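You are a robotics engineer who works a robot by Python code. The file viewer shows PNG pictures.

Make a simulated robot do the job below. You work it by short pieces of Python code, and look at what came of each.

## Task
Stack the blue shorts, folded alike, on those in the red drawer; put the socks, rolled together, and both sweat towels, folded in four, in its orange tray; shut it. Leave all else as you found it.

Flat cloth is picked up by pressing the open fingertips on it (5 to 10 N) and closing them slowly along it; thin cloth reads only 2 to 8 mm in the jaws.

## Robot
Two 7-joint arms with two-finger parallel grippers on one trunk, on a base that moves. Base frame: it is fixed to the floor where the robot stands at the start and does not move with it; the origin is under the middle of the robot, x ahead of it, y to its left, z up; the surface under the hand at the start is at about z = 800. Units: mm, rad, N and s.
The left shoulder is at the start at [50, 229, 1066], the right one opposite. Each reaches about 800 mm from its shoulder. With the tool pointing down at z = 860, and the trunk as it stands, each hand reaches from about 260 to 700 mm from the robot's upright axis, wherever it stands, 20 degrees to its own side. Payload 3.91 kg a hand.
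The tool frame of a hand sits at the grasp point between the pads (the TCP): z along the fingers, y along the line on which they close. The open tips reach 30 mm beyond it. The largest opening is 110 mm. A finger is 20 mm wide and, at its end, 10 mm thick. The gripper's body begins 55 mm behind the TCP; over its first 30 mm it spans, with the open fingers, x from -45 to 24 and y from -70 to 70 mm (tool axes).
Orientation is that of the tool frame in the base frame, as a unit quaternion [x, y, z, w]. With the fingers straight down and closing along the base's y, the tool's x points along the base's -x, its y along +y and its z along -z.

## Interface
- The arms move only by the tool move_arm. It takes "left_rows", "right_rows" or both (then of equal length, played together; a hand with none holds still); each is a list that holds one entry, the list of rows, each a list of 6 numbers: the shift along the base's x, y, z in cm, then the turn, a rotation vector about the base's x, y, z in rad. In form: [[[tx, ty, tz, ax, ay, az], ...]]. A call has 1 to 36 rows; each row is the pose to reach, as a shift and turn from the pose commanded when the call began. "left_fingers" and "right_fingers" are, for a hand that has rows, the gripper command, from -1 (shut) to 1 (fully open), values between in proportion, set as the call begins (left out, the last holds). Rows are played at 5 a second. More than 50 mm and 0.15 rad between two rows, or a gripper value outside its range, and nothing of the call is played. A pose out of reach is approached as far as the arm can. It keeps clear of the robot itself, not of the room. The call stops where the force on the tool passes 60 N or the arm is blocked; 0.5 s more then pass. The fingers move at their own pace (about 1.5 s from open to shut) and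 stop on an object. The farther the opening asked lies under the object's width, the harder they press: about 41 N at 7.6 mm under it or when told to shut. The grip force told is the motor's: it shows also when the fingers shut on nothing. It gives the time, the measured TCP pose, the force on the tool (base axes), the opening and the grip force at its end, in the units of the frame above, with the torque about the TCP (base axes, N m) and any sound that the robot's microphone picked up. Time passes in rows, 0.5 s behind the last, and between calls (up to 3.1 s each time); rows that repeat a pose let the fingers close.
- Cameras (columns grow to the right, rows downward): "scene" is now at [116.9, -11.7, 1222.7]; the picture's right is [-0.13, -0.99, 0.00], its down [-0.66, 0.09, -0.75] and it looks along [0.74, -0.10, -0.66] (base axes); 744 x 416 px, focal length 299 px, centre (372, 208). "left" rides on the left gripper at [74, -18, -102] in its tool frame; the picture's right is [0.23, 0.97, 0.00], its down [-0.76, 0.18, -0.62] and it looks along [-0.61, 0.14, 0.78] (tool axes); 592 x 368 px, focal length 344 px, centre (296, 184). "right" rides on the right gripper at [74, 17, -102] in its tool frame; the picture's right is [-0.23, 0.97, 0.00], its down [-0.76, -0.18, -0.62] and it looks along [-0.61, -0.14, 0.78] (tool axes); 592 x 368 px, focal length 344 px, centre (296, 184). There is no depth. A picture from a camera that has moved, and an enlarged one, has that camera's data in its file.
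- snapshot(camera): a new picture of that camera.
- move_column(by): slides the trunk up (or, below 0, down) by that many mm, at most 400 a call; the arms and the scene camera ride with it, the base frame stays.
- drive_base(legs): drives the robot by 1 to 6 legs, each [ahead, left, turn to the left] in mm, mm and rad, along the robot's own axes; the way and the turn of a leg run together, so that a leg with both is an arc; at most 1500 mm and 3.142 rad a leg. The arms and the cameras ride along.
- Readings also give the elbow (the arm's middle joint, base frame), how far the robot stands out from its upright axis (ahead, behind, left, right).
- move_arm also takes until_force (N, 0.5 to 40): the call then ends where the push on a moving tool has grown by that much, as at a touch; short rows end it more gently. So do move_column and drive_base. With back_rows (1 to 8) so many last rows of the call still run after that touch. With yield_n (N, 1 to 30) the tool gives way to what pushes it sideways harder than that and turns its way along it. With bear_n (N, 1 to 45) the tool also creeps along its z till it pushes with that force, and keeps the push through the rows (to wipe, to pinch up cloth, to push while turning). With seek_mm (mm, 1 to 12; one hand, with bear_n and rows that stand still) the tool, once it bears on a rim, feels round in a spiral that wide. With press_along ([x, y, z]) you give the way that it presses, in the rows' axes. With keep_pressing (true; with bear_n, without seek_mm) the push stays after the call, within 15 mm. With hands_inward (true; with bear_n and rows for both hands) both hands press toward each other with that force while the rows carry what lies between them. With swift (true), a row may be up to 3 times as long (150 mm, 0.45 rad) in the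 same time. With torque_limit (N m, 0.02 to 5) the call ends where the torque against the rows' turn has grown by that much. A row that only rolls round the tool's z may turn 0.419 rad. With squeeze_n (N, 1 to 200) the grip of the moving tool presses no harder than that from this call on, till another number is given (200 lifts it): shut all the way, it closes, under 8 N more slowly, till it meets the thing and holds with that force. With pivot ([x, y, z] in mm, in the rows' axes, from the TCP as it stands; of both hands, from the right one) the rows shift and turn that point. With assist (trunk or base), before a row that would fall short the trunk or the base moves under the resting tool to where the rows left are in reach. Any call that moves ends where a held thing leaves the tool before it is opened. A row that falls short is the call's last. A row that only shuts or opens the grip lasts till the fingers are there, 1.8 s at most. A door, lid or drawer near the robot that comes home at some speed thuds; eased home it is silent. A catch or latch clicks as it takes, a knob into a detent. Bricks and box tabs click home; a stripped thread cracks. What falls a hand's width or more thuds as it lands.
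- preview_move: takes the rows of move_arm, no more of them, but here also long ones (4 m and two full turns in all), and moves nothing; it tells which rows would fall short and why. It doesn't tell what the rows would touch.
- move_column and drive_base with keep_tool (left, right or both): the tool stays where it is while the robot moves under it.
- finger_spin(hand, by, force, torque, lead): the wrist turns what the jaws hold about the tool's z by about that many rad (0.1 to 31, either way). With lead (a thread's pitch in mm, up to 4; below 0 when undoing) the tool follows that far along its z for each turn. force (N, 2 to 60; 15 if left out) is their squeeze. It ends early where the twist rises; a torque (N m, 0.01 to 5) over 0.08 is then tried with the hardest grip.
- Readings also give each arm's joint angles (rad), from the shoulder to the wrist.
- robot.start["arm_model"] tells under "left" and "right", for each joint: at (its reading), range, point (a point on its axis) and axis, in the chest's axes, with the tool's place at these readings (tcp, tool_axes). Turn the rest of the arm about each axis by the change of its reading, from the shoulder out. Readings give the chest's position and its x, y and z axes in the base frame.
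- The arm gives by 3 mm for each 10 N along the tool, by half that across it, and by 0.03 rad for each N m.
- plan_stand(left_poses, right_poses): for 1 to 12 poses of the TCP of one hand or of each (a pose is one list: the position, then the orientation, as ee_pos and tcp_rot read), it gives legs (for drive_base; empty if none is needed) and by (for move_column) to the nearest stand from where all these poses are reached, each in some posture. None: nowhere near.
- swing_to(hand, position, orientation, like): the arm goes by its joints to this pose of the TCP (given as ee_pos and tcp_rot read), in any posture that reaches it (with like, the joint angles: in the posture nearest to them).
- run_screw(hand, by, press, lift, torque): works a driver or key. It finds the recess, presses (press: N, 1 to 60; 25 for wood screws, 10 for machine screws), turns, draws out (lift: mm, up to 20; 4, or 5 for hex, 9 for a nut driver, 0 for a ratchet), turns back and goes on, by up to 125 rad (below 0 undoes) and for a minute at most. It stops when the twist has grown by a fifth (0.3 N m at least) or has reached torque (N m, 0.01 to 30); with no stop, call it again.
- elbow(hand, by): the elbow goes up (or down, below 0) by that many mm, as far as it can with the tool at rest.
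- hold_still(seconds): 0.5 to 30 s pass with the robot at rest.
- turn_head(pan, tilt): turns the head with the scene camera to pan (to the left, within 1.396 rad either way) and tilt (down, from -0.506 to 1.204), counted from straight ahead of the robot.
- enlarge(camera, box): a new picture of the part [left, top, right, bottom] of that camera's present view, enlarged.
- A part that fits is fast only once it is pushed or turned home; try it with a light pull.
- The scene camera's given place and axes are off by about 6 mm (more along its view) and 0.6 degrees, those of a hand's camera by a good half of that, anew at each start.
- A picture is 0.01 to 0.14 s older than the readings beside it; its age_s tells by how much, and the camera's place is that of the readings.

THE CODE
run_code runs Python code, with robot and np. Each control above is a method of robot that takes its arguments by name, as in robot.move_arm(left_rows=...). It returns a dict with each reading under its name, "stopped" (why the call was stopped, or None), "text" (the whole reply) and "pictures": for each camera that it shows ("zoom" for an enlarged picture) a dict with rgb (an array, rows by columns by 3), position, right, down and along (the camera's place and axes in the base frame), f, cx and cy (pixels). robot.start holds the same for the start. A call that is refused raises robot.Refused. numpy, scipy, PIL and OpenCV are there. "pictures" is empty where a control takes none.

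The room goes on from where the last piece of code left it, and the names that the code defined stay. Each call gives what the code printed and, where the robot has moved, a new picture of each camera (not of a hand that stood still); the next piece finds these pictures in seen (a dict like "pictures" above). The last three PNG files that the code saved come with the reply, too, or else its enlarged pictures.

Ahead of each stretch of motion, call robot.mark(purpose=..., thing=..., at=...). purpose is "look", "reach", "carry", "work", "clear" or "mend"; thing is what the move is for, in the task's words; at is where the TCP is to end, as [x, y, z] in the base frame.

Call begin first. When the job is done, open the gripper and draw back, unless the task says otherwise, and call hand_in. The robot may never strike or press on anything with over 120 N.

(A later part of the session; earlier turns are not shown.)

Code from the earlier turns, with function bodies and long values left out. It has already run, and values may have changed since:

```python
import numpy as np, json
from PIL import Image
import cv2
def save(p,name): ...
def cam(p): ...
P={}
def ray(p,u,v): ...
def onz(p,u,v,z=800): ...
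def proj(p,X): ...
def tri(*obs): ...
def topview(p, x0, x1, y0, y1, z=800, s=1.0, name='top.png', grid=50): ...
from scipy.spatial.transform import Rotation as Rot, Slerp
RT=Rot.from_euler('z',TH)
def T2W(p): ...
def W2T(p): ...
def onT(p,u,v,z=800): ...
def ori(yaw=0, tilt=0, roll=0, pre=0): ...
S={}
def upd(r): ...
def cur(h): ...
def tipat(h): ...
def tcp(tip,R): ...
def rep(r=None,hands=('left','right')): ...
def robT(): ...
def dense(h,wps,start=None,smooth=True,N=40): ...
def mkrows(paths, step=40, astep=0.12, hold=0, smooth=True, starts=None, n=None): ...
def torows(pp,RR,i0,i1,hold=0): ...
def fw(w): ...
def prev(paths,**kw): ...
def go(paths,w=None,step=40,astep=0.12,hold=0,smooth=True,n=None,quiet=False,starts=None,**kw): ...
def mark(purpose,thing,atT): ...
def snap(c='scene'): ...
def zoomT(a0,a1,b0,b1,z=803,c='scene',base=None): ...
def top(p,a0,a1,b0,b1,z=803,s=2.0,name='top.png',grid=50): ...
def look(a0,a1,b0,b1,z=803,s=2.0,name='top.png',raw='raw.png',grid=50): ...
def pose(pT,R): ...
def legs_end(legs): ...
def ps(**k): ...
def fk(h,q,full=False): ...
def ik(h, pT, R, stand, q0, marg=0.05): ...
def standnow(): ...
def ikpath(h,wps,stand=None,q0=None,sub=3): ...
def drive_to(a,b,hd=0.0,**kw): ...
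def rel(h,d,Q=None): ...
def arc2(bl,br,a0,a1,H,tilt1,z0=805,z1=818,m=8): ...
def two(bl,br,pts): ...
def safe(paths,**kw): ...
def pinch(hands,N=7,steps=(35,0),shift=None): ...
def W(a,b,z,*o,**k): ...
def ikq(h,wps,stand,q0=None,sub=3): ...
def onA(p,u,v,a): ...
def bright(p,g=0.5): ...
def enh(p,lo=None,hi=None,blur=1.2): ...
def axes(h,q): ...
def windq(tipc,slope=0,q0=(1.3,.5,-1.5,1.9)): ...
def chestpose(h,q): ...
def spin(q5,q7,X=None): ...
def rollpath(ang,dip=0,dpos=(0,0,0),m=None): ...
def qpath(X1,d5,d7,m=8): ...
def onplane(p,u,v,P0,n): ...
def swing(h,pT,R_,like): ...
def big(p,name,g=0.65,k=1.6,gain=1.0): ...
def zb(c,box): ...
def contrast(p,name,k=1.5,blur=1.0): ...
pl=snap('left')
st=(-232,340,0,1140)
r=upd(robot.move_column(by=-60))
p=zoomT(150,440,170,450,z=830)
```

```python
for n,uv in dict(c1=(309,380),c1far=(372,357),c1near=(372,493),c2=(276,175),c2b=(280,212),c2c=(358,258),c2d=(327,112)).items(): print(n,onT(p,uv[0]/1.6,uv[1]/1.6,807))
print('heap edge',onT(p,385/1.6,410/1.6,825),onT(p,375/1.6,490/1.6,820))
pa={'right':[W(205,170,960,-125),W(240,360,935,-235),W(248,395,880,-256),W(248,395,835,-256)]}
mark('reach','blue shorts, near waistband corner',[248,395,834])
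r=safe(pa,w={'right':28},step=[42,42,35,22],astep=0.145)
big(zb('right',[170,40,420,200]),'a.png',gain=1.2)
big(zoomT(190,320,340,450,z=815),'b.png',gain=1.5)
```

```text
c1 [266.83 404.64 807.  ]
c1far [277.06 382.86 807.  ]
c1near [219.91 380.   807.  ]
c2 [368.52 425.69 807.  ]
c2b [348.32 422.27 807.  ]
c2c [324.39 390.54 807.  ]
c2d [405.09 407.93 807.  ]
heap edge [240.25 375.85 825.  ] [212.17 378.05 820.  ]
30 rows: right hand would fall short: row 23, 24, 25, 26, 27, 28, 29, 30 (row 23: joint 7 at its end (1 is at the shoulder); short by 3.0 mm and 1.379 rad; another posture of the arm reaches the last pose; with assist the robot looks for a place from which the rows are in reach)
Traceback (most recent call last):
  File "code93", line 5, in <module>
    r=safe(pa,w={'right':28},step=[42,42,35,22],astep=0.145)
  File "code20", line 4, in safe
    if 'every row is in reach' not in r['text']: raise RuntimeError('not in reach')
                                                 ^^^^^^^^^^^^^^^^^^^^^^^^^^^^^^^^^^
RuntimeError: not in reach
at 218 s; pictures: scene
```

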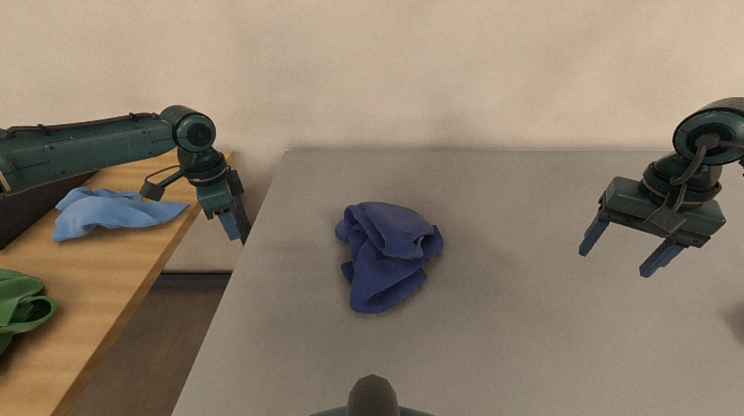

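```python
def torows(pp,RR,i0,i1,hold=0):
    rows=[];last=np.zeros(3)
    for i in range(i0+1,i1+1):
        rv=(RR[i]*RR[i0].inv()).as_rotvec(); nr=np.linalg.norm(rv)
        if nr>1e-6:
            alt=rv-2*np.pi*rv/nr
            if np.linalg.norm(alt-last)<np.linalg.norm(rv-last): rv=alt
        last=rv
        rows.append([float(x) for x in np.r_[RT.apply(pp[i]-pp[i0])/10,RT.apply(rv)]])
    return rows+[rows[-1]]*hold
def go(paths,w=None,step=40,astep=0.12,hold=0,smooth=True,n=None,quiet=False,starts=None,**kw):
    out=mkrows(paths,step,astep,smooth=smooth,n=n,starts=starts); n=len(next(iter(out.values()))[0])-1
    i=0
    while i<n:
        j=n if n-i+hold<=36 else i+min(36,(n-i+1)//2)
        a={h+'_rows':[torows(pp,RR,i,j,hold if j==n else 0)] for h,(pp,RR) in out.items()}
        if w and i==0:
            for h,x in w.items(): a[h+'_fingers']=fw(x)
        r=upd(robot.move_arm(**a,**kw)); i=j
        if r['stopped']: break
    if not quiet: rep(r,tuple(paths))
    return r
r=safe(pa,w={'right':28},step=[42,42,35,22],astep=0.145)
big(zb('right',[170,40,420,200]),'a.png',gain=1.2)
big(zoomT(190,320,340,450,z=815),'b.png',gain=1.5)
```

```text
30 rows: every row is in reach
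t 224.6 stopped: None []
  right tcp [247.75 394.25 864.3 ] tip [247.78 394.3  834.3 ] z [0.0, 0.0, -1.0] y [-0.97, -0.24, -0.0] F [0.02 0.41 0.  ] w 28.0 g 0.0 q [1.63, -0.017, -1.948, 1.236, -1.384, 1.236, 2.534]
at 225 s; pictures: scene, right, a.png, b.png
```

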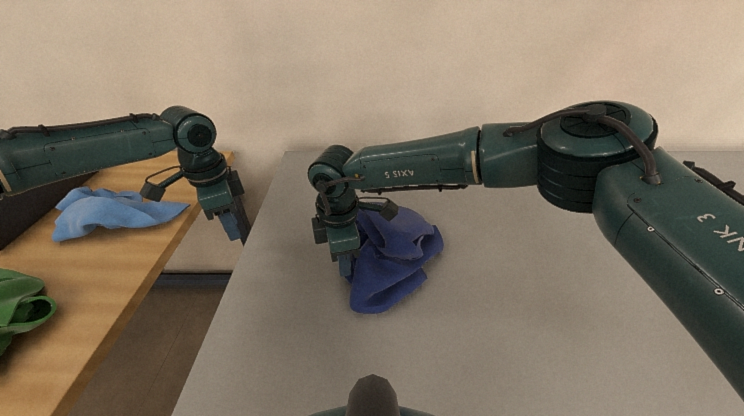

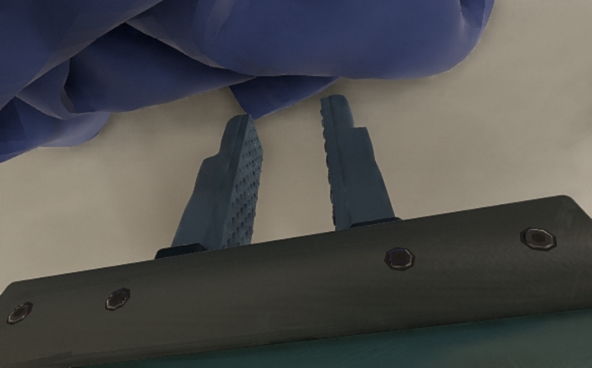

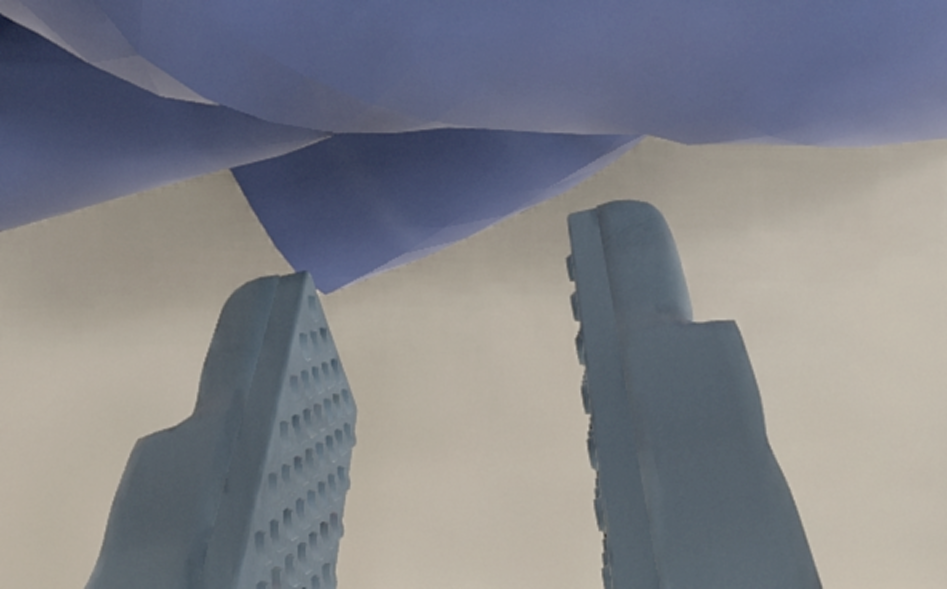

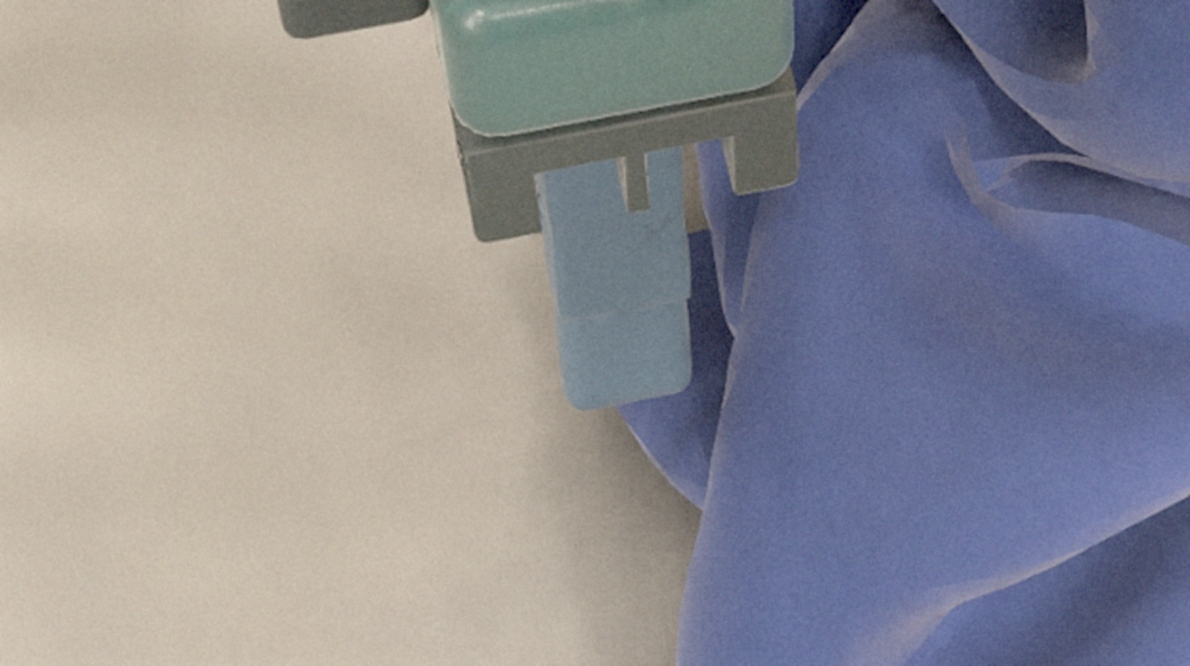

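```python
pr=seen['right']
for uv in [(256,118),(231,85),(339,76),(300,102)]: print(uv,[onT(pr,*uv,zz)[:2] for zz in (804,812)])
c,Q=cur('right'); print([proj(pr,T2W(c+Q.apply([10,s*14,30]))) for s in(-1,1)])
```

```text
(256, 118) [array([268.67, 403.62]), array([267.68, 399.39])]
(231, 85) [array([279.89, 385.8 ]), array([278.35, 382.45])]
(339, 76) [array([227.3 , 380.52]), array([228.35, 377.44])]
(300, 102) [array([245.83, 394.28]), array([245.97, 390.52])]
[array([258.74, 118.77]), array([323.41, 104.93])]
at 225 s; pictures: none, as the robot has not moved
```

```python
r=go({'right':[W(255,392,824,-256),W(255,390.5,811,-256)]},step=12,quiet=True)
r=go({'right':[W(255,390.5,808,-256)]},step=6,hold=5,bear_n=7)
mark('work','blue shorts: pinch the near waistband corner',[255,390,834])
r=pinch(['right'],7,(14,0))
big(zb('right',[170,40,420,200]),'a.png',gain=1.2)
big(zoomT(190,320,340,450,z=815),'b.png',gain=1.5)
```

```text
t 227.1 stopped: None []
  right tcp [255.56 390.64 833.8 ] tip [255.54 390.72 803.8 ] z [-0.0, 0.0, -1.0] y [-0.97, -0.24, -0.0] F [-0.48  1.44  6.7 ] w 28.0 g 0.8 q [1.567, -0.033, -1.974, 1.168, -1.408, 1.199, 2.494]
t 234.0 stopped: None []
  right tcp [255.48 391.03 833.8 ] tip [255.57 391.05 803.8 ] z [0.0, 0.0, -1.0] y [-0.97, -0.24, -0.0] F [-1.13  1.11  8.3 ] w 0.0 g 2.8 q [1.567, -0.035, -1.974, 1.166, -1.41, 1.201, 2.498]
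at 234 s; pictures: scene, right, a.png, b.png
```

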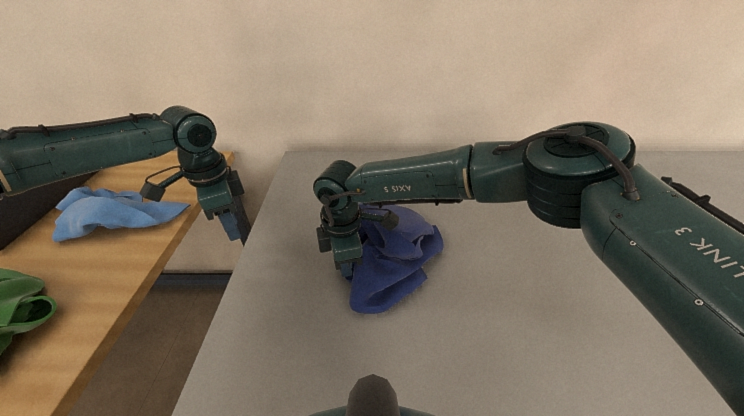

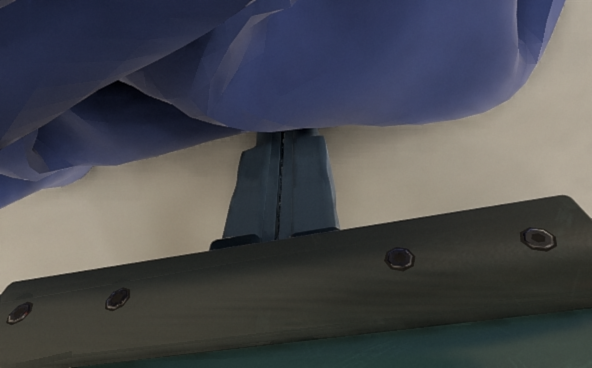

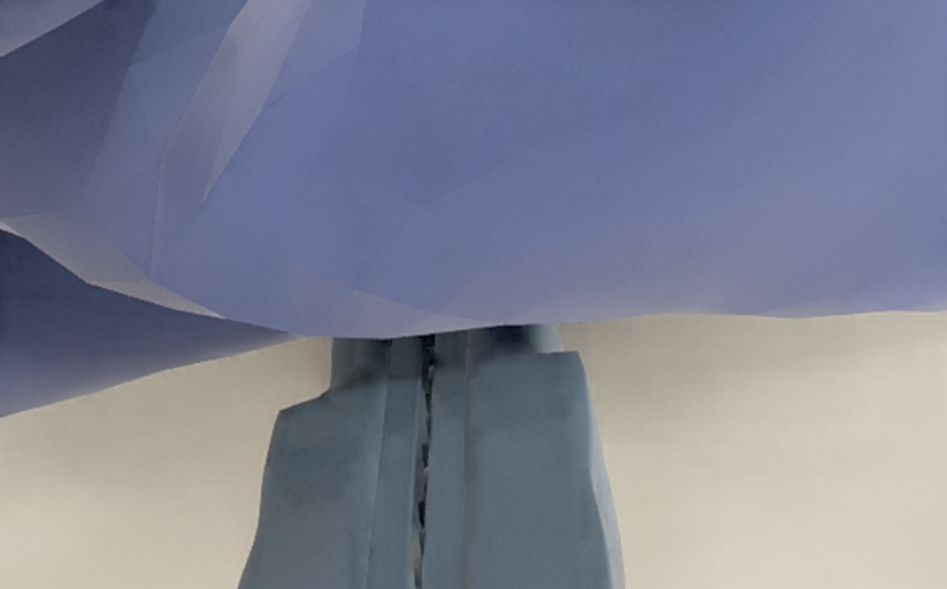

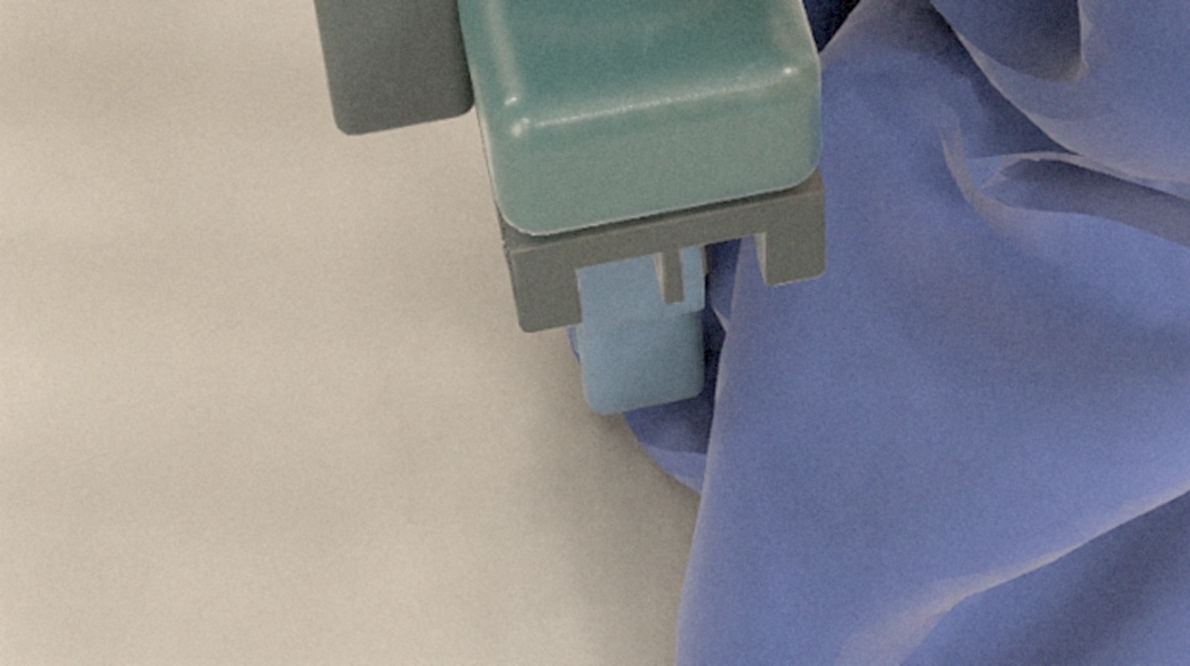

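```python
pa={'right':[W(254,392,830,-256),W(235,370,930,-240),W(190,170,990,-150),W(180,130,1000,-130)],
    'left':[W(305,625,872,-62),W(315,600,880,-62),W(352,440,900,-60),W(357,409,848,-60)]}
mark('mend','blue shorts: far waistband corner instead',[357,407,834])
r=safe(pa,w={'right':50,'left':46},step=[15,35,42,25],astep=0.145)
big(zb('left',[170,40,420,200]),'a.png',gain=1.2)
pl=seen['left']=snap('left'); top(bright(pl,0.7),280,440,340,480,z=808,s=4)
```

```text
18 rows: every row is in reach
t 238.6 stopped: None []
  right tcp [ 180.13  129.21 1026.5 ] tip [180.3  129.17 996.5 ] z [0.01, -0.0, -1.0] y [0.77, -0.64, 0.01] F [ 0.08  0.63 -0.2 ] w 49.8 g 0.0 q [1.871, 0.915, -1.676, 1.976, -1.356, 1.62, 0.18]
  left tcp [358.18 408.77 878.1 ] tip [358.2  408.83 848.1 ] z [0.0, 0.0, -1.0] y [0.87, 0.5, 0.0] F [ 0.65 -0.18  0.4 ] w 45.5 g 0.1 q [1.525, 0.15, -1.758, 0.904, 1.655, -1.391, -0.295]
at 239 s; pictures: scene, right, left, a.png, top.png
```

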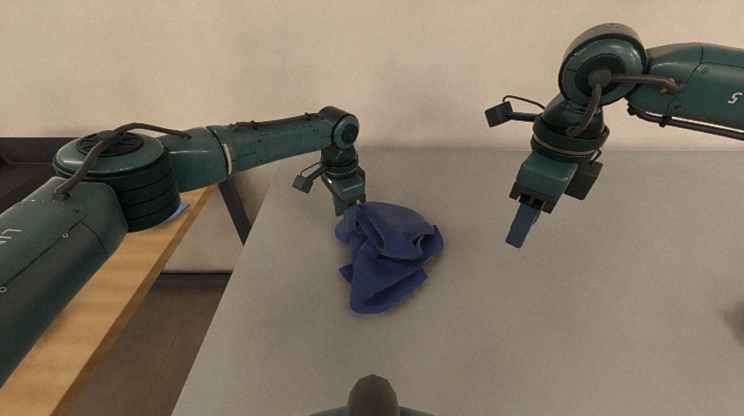

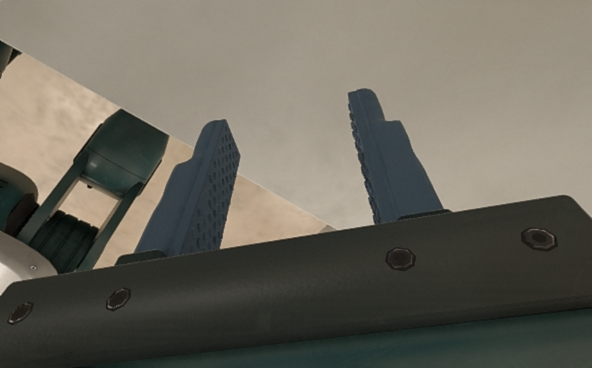

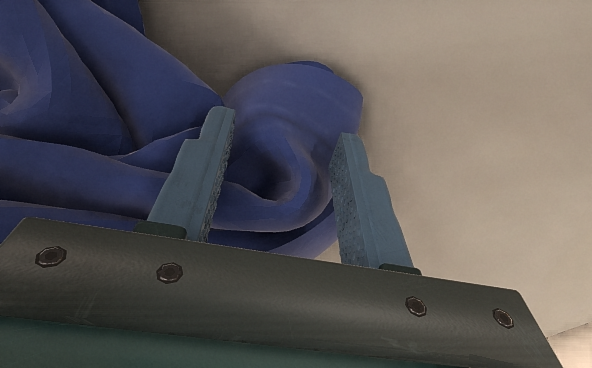

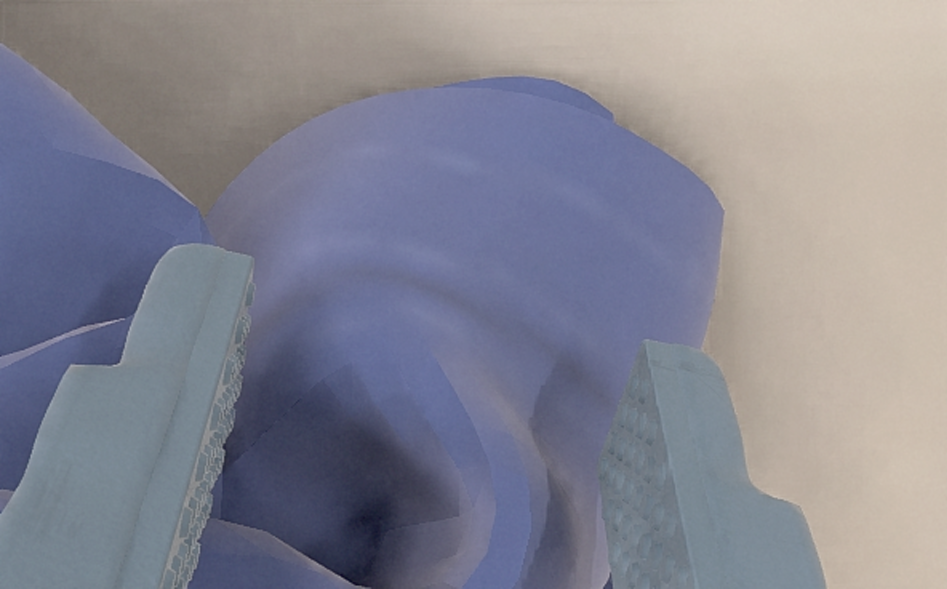

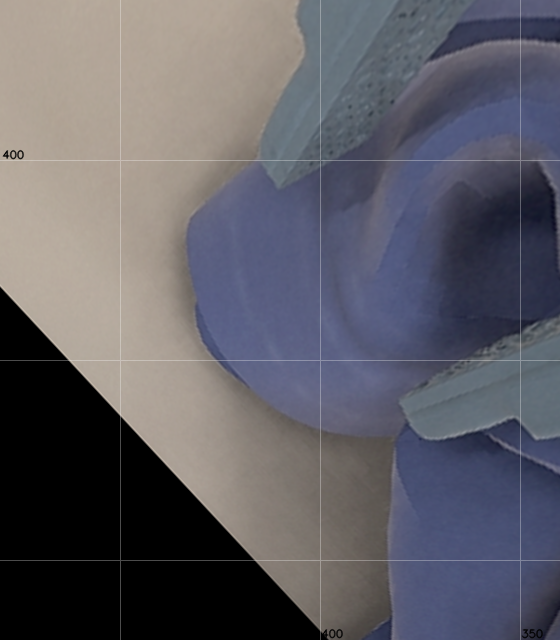

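```python
r=go({'left':[W(366,413,832,-60),W(367,413,813,-60)]},step=14,quiet=True)
r=go({'left':[W(367,413,809,-60)]},step=6,hold=5,bear_n=9)
mark('work','blue shorts: pinch the far waistband corner',[367,413,834])
r=pinch(['left'],9,(23,0))
big(zb('left',[170,40,420,200]),'a.png',gain=1.2)
```

```text
t 241.1 stopped: None []
  left tcp [367.89 412.85 834.7 ] tip [367.92 412.77 804.7 ] z [0.0, -0.0, -1.0] y [0.87, 0.5, -0.0] F [0.23 0.96 7.5 ] w 45.5 g 0.2 q [1.449, 0.091, -1.792, 0.754, 1.66, -1.321, -0.382]
t 243.9 stopped: None []
  left tcp [367.1  412.19 834.9 ] tip [367.29 412.04 804.9 ] z [0.01, -0.01, -1.0] y [0.87, 0.5, 0.0] F [-0.71 -0.03  9.2 ] w 7.0 g 26.5 q [1.449, 0.098, -1.789, 0.77, 1.651, -1.316, -0.375]
at 244 s; pictures: scene, left, a.png
```

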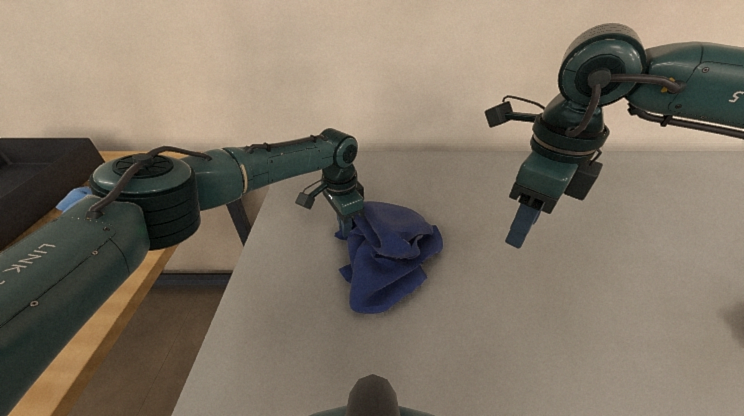

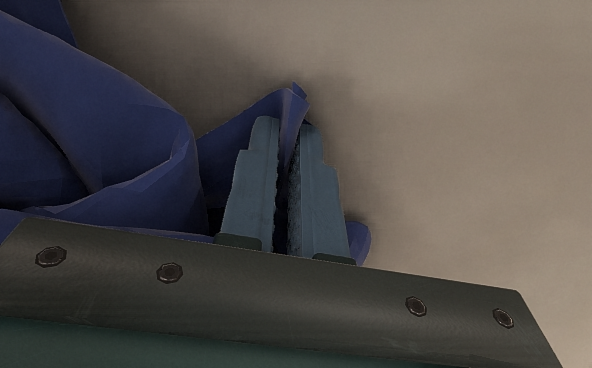

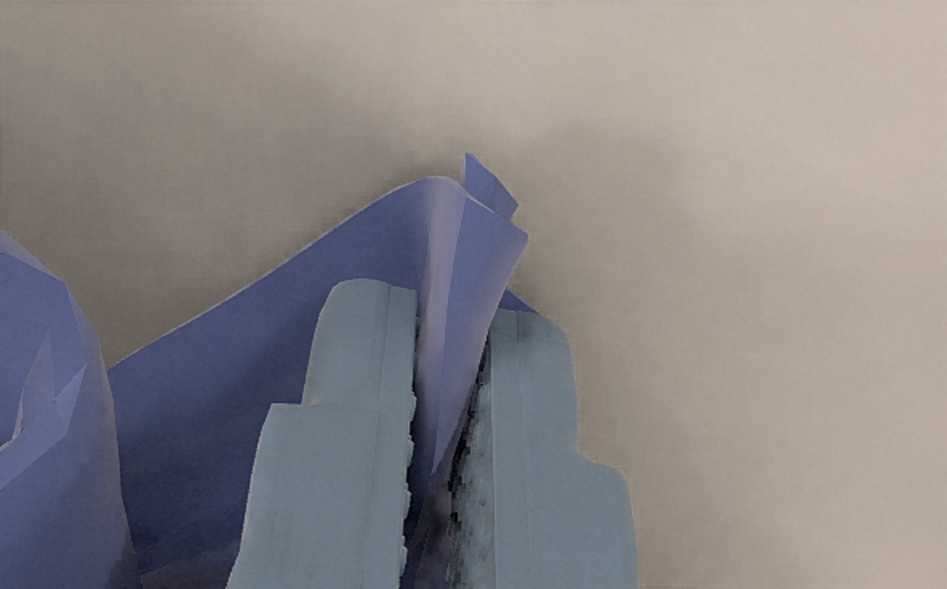

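```python
pa={'left':[W(365,415,880,-55),W(335,440,1020,-30),W(290,470,1135,-5)]}
mark('work','blue shorts: lift by one corner',pa['left'][-1][0])
r=safe(pa,step=30,hold=2)
p=zb('scene',[240,20,500,330]); big(p,'a.png',gain=1.5,k=2)
```

```text
12 rows: every row is in reach
t 246.9 stopped: None []
  left tcp [ 289.9   470.94 1160.4 ] tip [ 289.66  470.93 1130.4 ] z [-0.01, -0.0, -1.0] y [0.08, 1.0, -0.0] F [ 0.84 -0.15 -1.8 ] w 6.5 g 24.7 q [2.035, 0.398, -1.641, 1.194, 1.941, -1.833, 0.749]
at 247 s; pictures: scene, left, a.png
```

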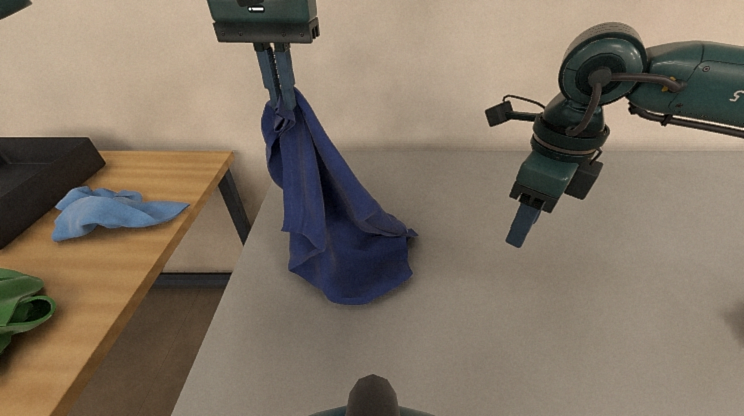

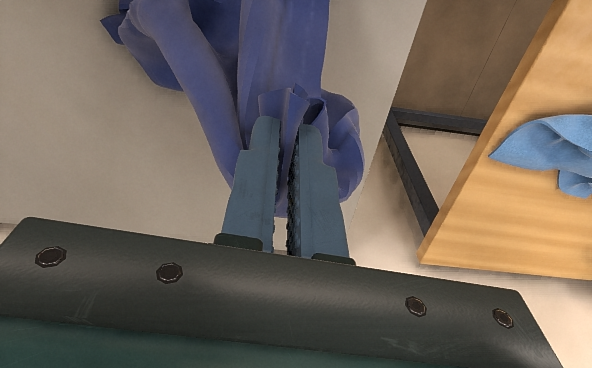

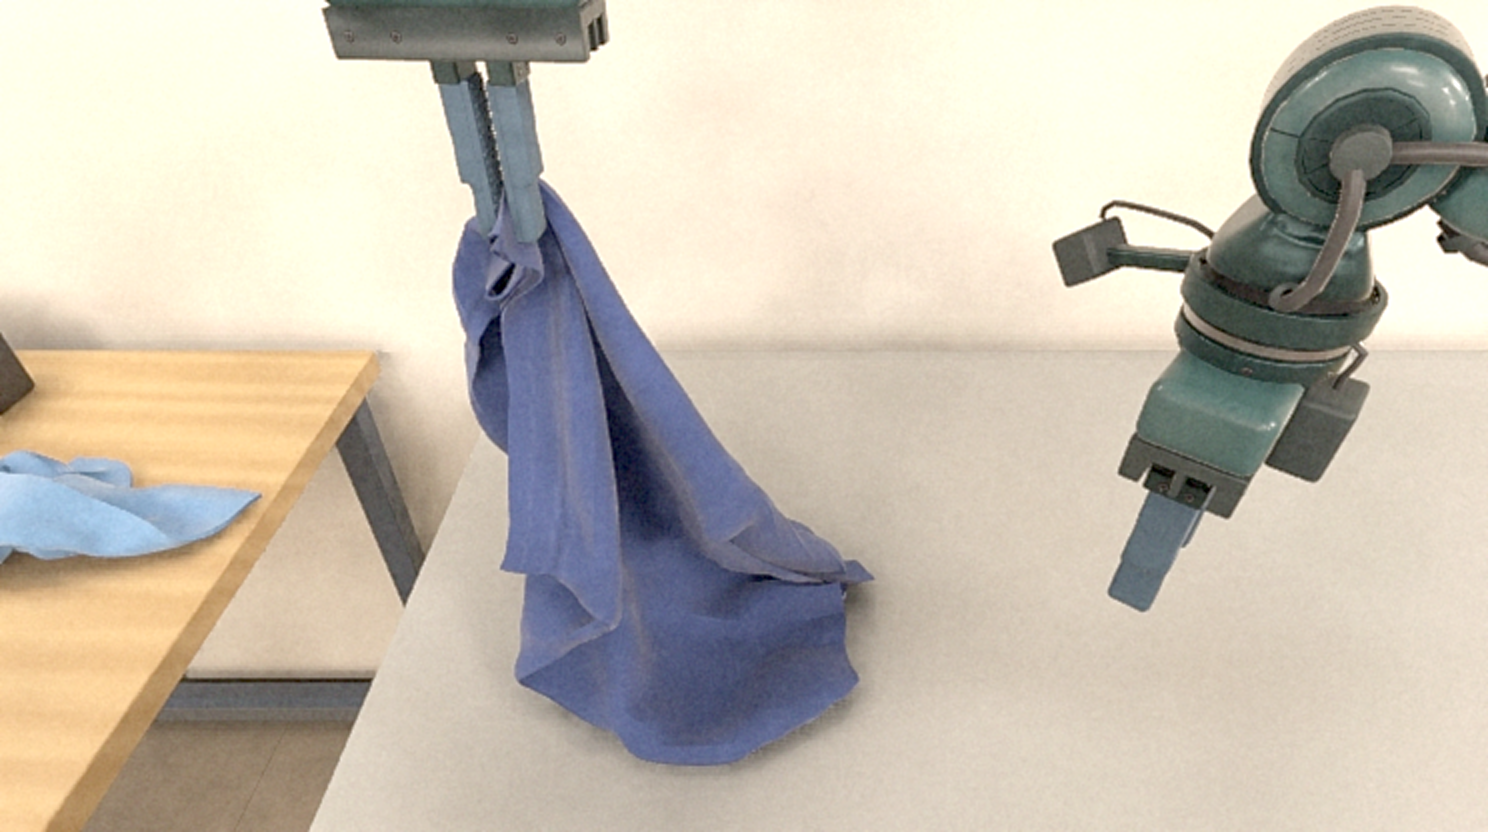

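```python
P['zh7']=p; pl=seen['left']
for a_ in (250,275,300): print(a_,onA(p,502/2,570/2,a_),onA(p,620/2,622/2,a_),onA(p,505/2,300/2,a_))
for uv in [(517,678),(680,765),(858,680),(872,577)]: print(uv,onT(p,uv[0]/2,uv[1]/2,803))
big(zb('scene',[245,85,345,165]),'a.png',gain=1.5)
big(zb('scene',[265,190,365,280]),'b.png',gain=1.5)
big(zb('left',[200,0,400,220]),'c.png',gain=1.2)
```

```text
250 [250.   501.12 919.35] [250.   430.2  867.85] [ 250.    461.   1109.43]
275 [275.   512.12 893.53] [275.   436.33 838.48] [ 275.    469.25 1096.7 ]
300 [300.   523.13 867.7 ] [300.   442.45 809.11] [ 300.    477.49 1083.97]
(517, 678) [251.14 513.87 803.  ]
(680, 765) [179.35 388.01 803.  ]
(858, 680) [249.04 260.31 803.  ]
(872, 577) [354.12 237.74 803.  ]
at 249 s; pictures: a.png, b.png, c.png
```

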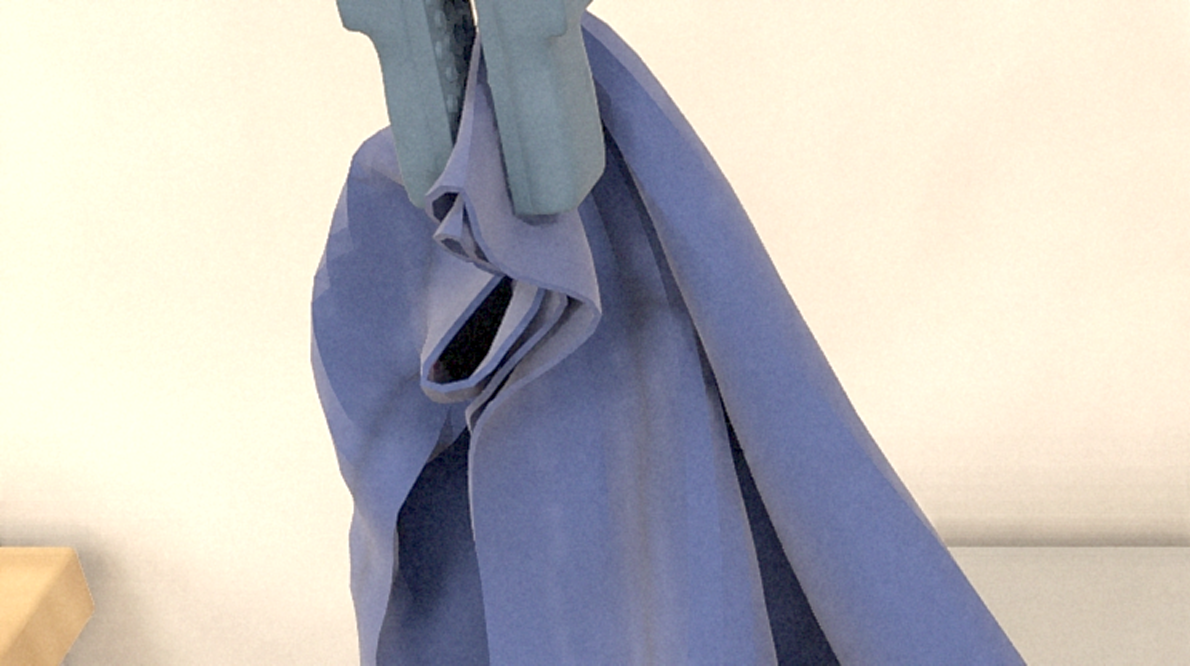

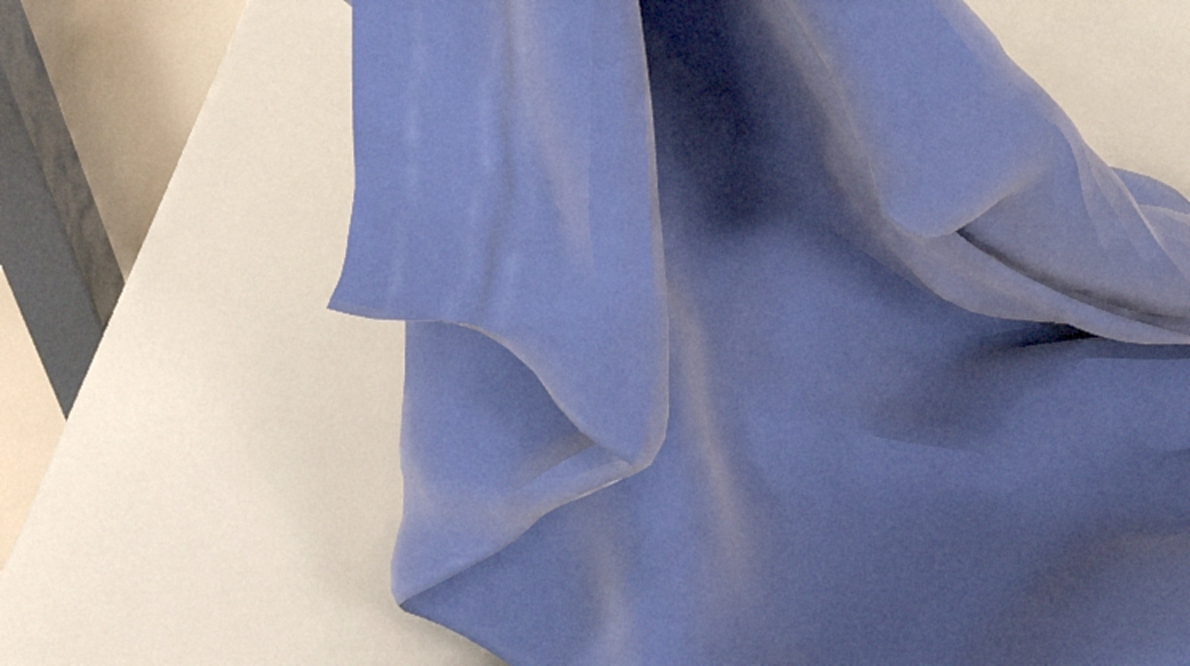

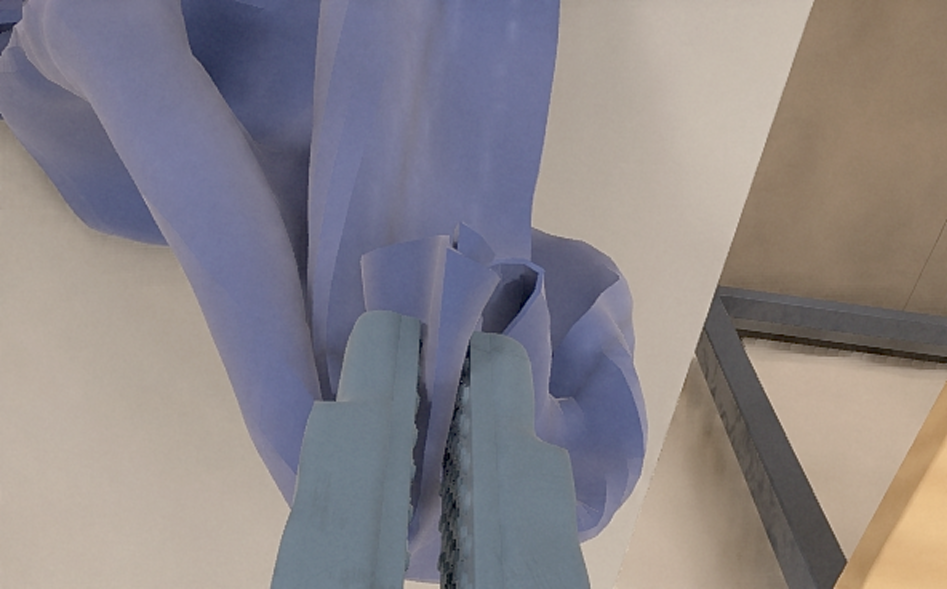

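```python
def aim(az,down,spin=0):
    # fingers toward azimuth az, 'down' degrees under level; spin 0: closing line level, camera below
    return ori(az,90-down,0,spin)
def leanR(yaw,az,ang):
    ax=np.array([np.sin(np.radians(az)),-np.cos(np.radians(az)),0]); return Rot.from_rotvec(ax*np.radians(ang))*ori(yaw)
def WQ(tip,Q): return (tcp(tip,Q),Q)
st=(-227,340,0,1280); qL=np.array(S['left_joint angles']); qR=np.array(S['right_joint angles'])
for (a,b) in((250,480),(250,560),(200,520)):
  for yw in (100,125):
    for ang in(30,45):
        wo,mg,Q=ikq('left',[W(290,470,1270,-5),WQ([(a+290)/2,(b+470)/2,1370],leanR(yw/2,-20,ang/2)),WQ([a,b,1440],leanR(yw,-20,ang))],st,qL,sub=2); print('L',a,b,yw,ang,'%.1f %.2f'%(wo,mg),np.round(Q[-1],2).tolist())
for (a,b) in((230,470),(230,540)):
  for az in (25,45):
    for sp in (0,180):
      for dn in (5,25):
        Qg_=aim(az,dn,sp); zz=Qg_.apply([0,0,1]); tip=np.array([a,b,1210.])
        wo,mg,Q=ikq('right',[W(180,129,1136,-130),WQ(tip-120*zz+[0,-60,0],Slerp([0,1],Rot.concatenate([ori(-130),Qg_]))(0.6)),WQ(tip-70*zz,Qg_),WQ(tip,Qg_)],st,qR,sub=3); print('R',a,b,az,sp,dn,'%.1f %.2f'%(wo,mg),np.round(Q[-1],2).tolist())
```

```text
L 250 480 100 30 0.0 0.19 [2.46, 0.61, -1.67, 1.47, 1.99, -1.6, 2.67]
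L 250 480 100 45 0.0 0.19 [2.43, 0.77, -1.59, 1.74, 1.79, -1.41, 2.81]
L 250 480 125 30 0.0 0.05 [2.76, 0.52, -2.14, 1.47, 2.3, -1.37, 2.95]
L 250 480 125 45 10.8 0.05 [2.92, 0.61, -2.3, 1.69, 2.28, -1.04, 2.95]
L 250 560 100 30 0.0 0.19 [2.46, 0.78, -1.66, 1.48, 1.96, -1.67, 2.52]
L 250 560 100 45 0.0 0.19 [2.42, 0.95, -1.57, 1.74, 1.81, -1.46, 2.62]
L 250 560 125 30 0.0 0.06 [2.5, 0.78, -1.72, 1.48, 1.99, -1.64, 2.94]
L 250 560 125 45 0.0 0.05 [2.85, 0.87, -2.17, 1.74, 2.07, -1.19, 2.95]
L 200 520 100 30 0.0 0.19 [2.53, 0.78, -1.65, 1.64, 2.03, -1.66, 2.7]
L 200 520 100 45 0.0 0.19 [2.5, 0.93, -1.55, 1.88, 1.86, -1.49, 2.81]
L 200 520 125 30 0.4 0.05 [2.92, 0.67, -2.2, 1.64, 2.33, -1.4, 2.95]
L 200 520 125 45 20.4 0.05 [2.92, 0.85, -2.14, 1.81, 2.18, -1.23, 2.95]
R 230 470 25 0 5 0.0 0.08 [2.41, -0.32, -2.28, 2.09, -2.71, 1.32, -0.47]
R 230 470 25 0 25 0.0 0.25 [2.18, 0.01, -1.95, 2.03, -2.41, 1.16, -1.14]
R 230 470 25 180 5 5.8 0.05 [2.19, -0.15, -2.16, 2.09, -2.81, 1.42, 2.4]
R 230 470 25 180 25 0.0 0.25 [1.94, 0.08, -1.78, 2.03, -2.49, 1.32, 1.8]
R 230 470 45 0 5 41.6 0.05 [2.58, -0.35, -2.35, 2.13, -2.81, 1.09, -0.32]
R 230 470 45 0 25 0.0 0.15 [2.05, 0.26, -1.93, 2.08, -2.59, 0.8, -1.42]
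R 230 470 45 180 5 16.7 0.05 [0.2, -0.35, -0.5, 2.12, -2.81, 1.04, -0.39]
R 230 470 45 180 25 0.0 0.21 [1.68, 0.33, -1.59, 2.07, -2.55, 1.01, 1.32]
R 230 540 25 0 5 0.0 0.05 [2.2, -0.35, -2.12, 1.85, -2.69, 1.35, -0.76]
R 230 540 25 0 25 0.0 0.19 [2.2, -0.21, -1.94, 1.79, -2.3, 1.11, -1.15]
R 230 540 25 180 5 0.0 0.05 [2.0, -0.25, -2.01, 1.85, -2.81, 1.44, 2.17]
R 230 540 25 180 25 0.0 0.25 [2.0, -0.15, -1.8, 1.79, -2.41, 1.26, 1.83]
R 230 540 45 0 5 26.4 0.05 [2.43, -0.35, -2.25, 1.93, -2.81, 1.02, -0.51]
R 230 540 45 0 25 0.0 0.33 [2.11, 0.01, -1.95, 1.88, -2.53, 0.78, -1.33]
R 230 540 45 180 5 26.4 0.05 [2.43, -0.35, -2.25, 1.93, -2.81, 1.02, 2.63]
R 230 540 45 180 25 0.0 0.32 [1.74, 0.09, -1.64, 1.88, -2.54, 1.0, 1.4]
at 249 s; pictures: none, as the robot has not moved
```

```python
mark('work','blue shorts: lift clear of the table',[250,540,1460])
r=upd(robot.move_column(by=138)); upd(robot.turn_head(pan=0.15,tilt=0.5))
Qg_=aim(30,25,180); zz=Qg_.apply([0,0,1]); tip=np.array([215,515,1215.])
pa={'left':[WQ([275,500,1370],leanR(40,-20,15)),WQ([250,540,1445],leanR(112,-20,30))],
    'right':[WQ([150,230,1200],Slerp([0,1],Rot.concatenate([cur('right')[1],Qg_]))(0.5)),WQ(tip-150*zz+[0,-60,0],Qg_)]}
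r=safe(pa,w={'right':60},step=30,astep=0.13,hold=3)
upd(robot.hold_still(seconds=1.0))
p=snap(); save(p,'raw.png')
```

```text
17 rows: right hand would fall short: row 13, 14, 15, 16, 17 (row 13: joint 4 at its end (1 is at the shoulder); short by 17.0 mm and 0.052 rad; the last pose is in reach with the trunk moved by -50.0 mm; with assist the robot looks for a place from which the rows are in reach)
Traceback (most recent call last):
  File "code102", line 6, in <module>
    r=safe(pa,w={'right':60},step=30,astep=0.13,hold=3)
  File "code20", line 4, in safe
    if 'every row is in reach' not in r['text']: raise RuntimeError('not in reach')
                                                 ^^^^^^^^^^^^^^^^^^^^^^^^^^^^^^^^^^
RuntimeError: not in reach
at 252 s; pictures: scene, right, left
```

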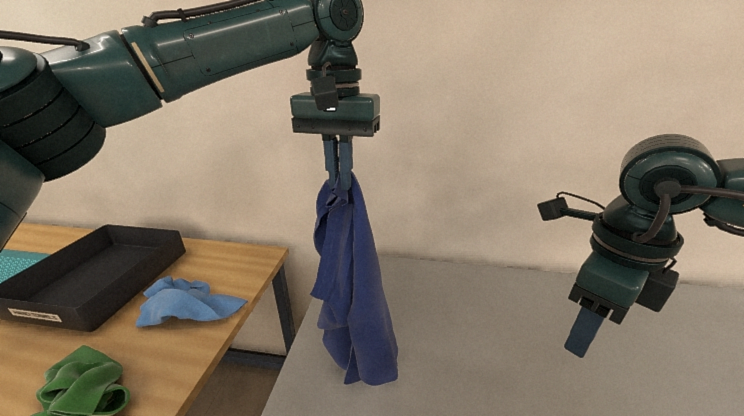

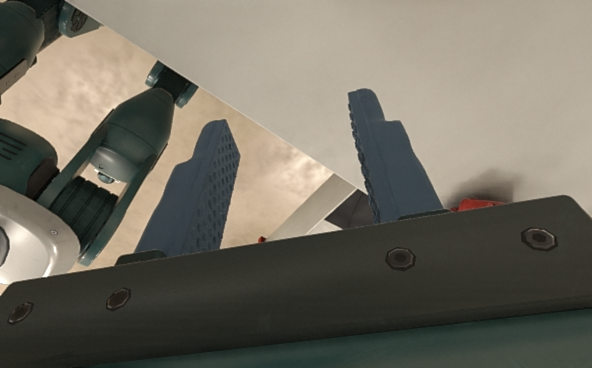

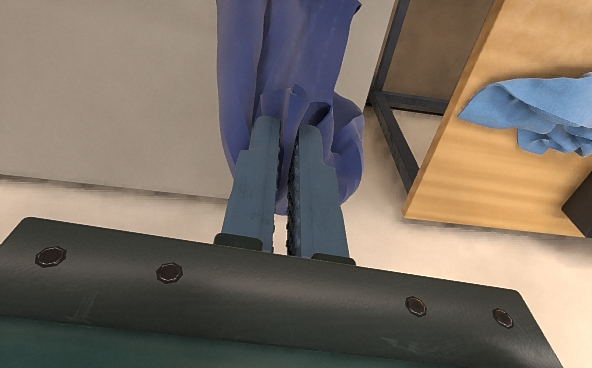

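```python
tip=np.array([265,510,1210.])
pa={'left':[WQ([295,495,1370],leanR(40,-20,15)),WQ([295,530,1440],leanR(112,-20,32))],
    'right':[WQ([175,260,1190],Slerp([0,1],Rot.concatenate([cur('right')[1],Qg_]))(0.5)),WQ(tip-110*zz+[10,-50,0],Qg_)]}
r=safe(pa,w={'right':60},step=30,astep=0.13,hold=3)
upd(robot.hold_still(seconds=1.0))
```

```text
17 rows: every row is in reach
t 258.1 stopped: None []
  left tcp [ 280.18  535.66 1465.4 ] tip [ 295.14  530.34 1439.95] z [0.5, -0.18, -0.85] y [-0.82, -0.41, -0.4] F [ 0.27 -0.36 -2.  ] w 6.5 g 24.8 q [2.405, 0.642, -1.684, 1.316, 1.925, -1.587, 2.691]
  right tcp [ 164.89  396.96 1269.1 ] tip [ 188.4   410.53 1256.32] z [0.78, 0.45, -0.43] y [0.5, -0.87, -0.0] F [ 0.06  0.22 -0.1 ] w 59.8 g 0.1 q [1.936, 0.354, -1.573, 2.285, -2.375, 1.347, 1.611]
at 259 s; pictures: scene, right, left
```

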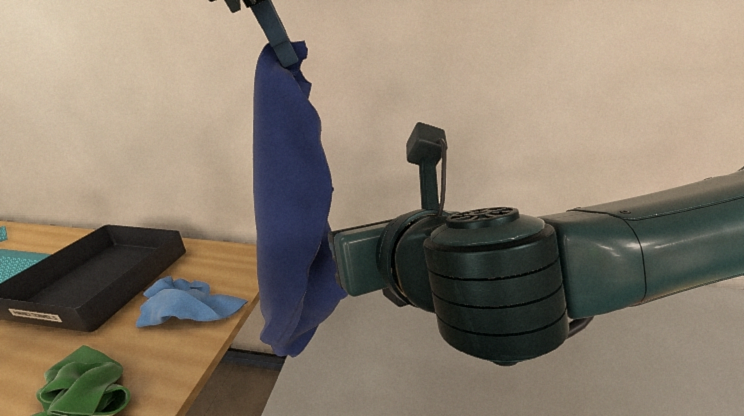

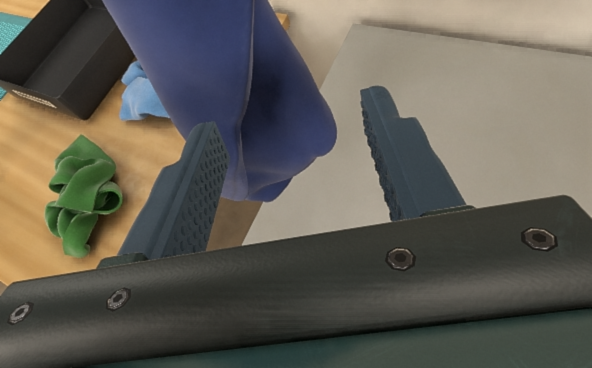

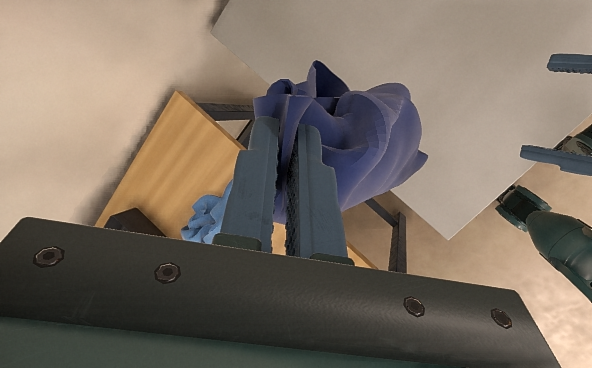

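```python
P['s13']=snap();P['l13']=snap('left');P['r13']=snap('right')
a=zb('scene',[230,30,370,210]); b=zb('scene',[235,180,365,365]); c=zb('left',[230,45,450,225])
P['z13a']=a;P['z13b']=b;P['z13c']=c
def cat(ps,name,gain=1.5,g=0.65,k=1.8):
    ims=[]
    for p in ps:
        im=p['rgb']; m=(im[...,2].astype(int)>im[...,0]*1.2); xs=np.where(m.sum(0)>3)[0]
        if len(xs): im=im[:,max(0,xs[0]-25):xs[-1]+25]
        ims.append((255*np.clip(im/255.*gain,0,1)**g).astype('u1'))
    Image.fromarray(cv2.resize(np.hstack(ims),None,fx=k,fy=k,interpolation=cv2.INTER_CUBIC)).save(name)
cat([a,b],'a.png'); big(c,'b.png',gain=1.2); big(zb('right',[100,0,360,210]),'c.png',gain=1.2)
```

```text
at 265 s; pictures: b.png, c.png
```

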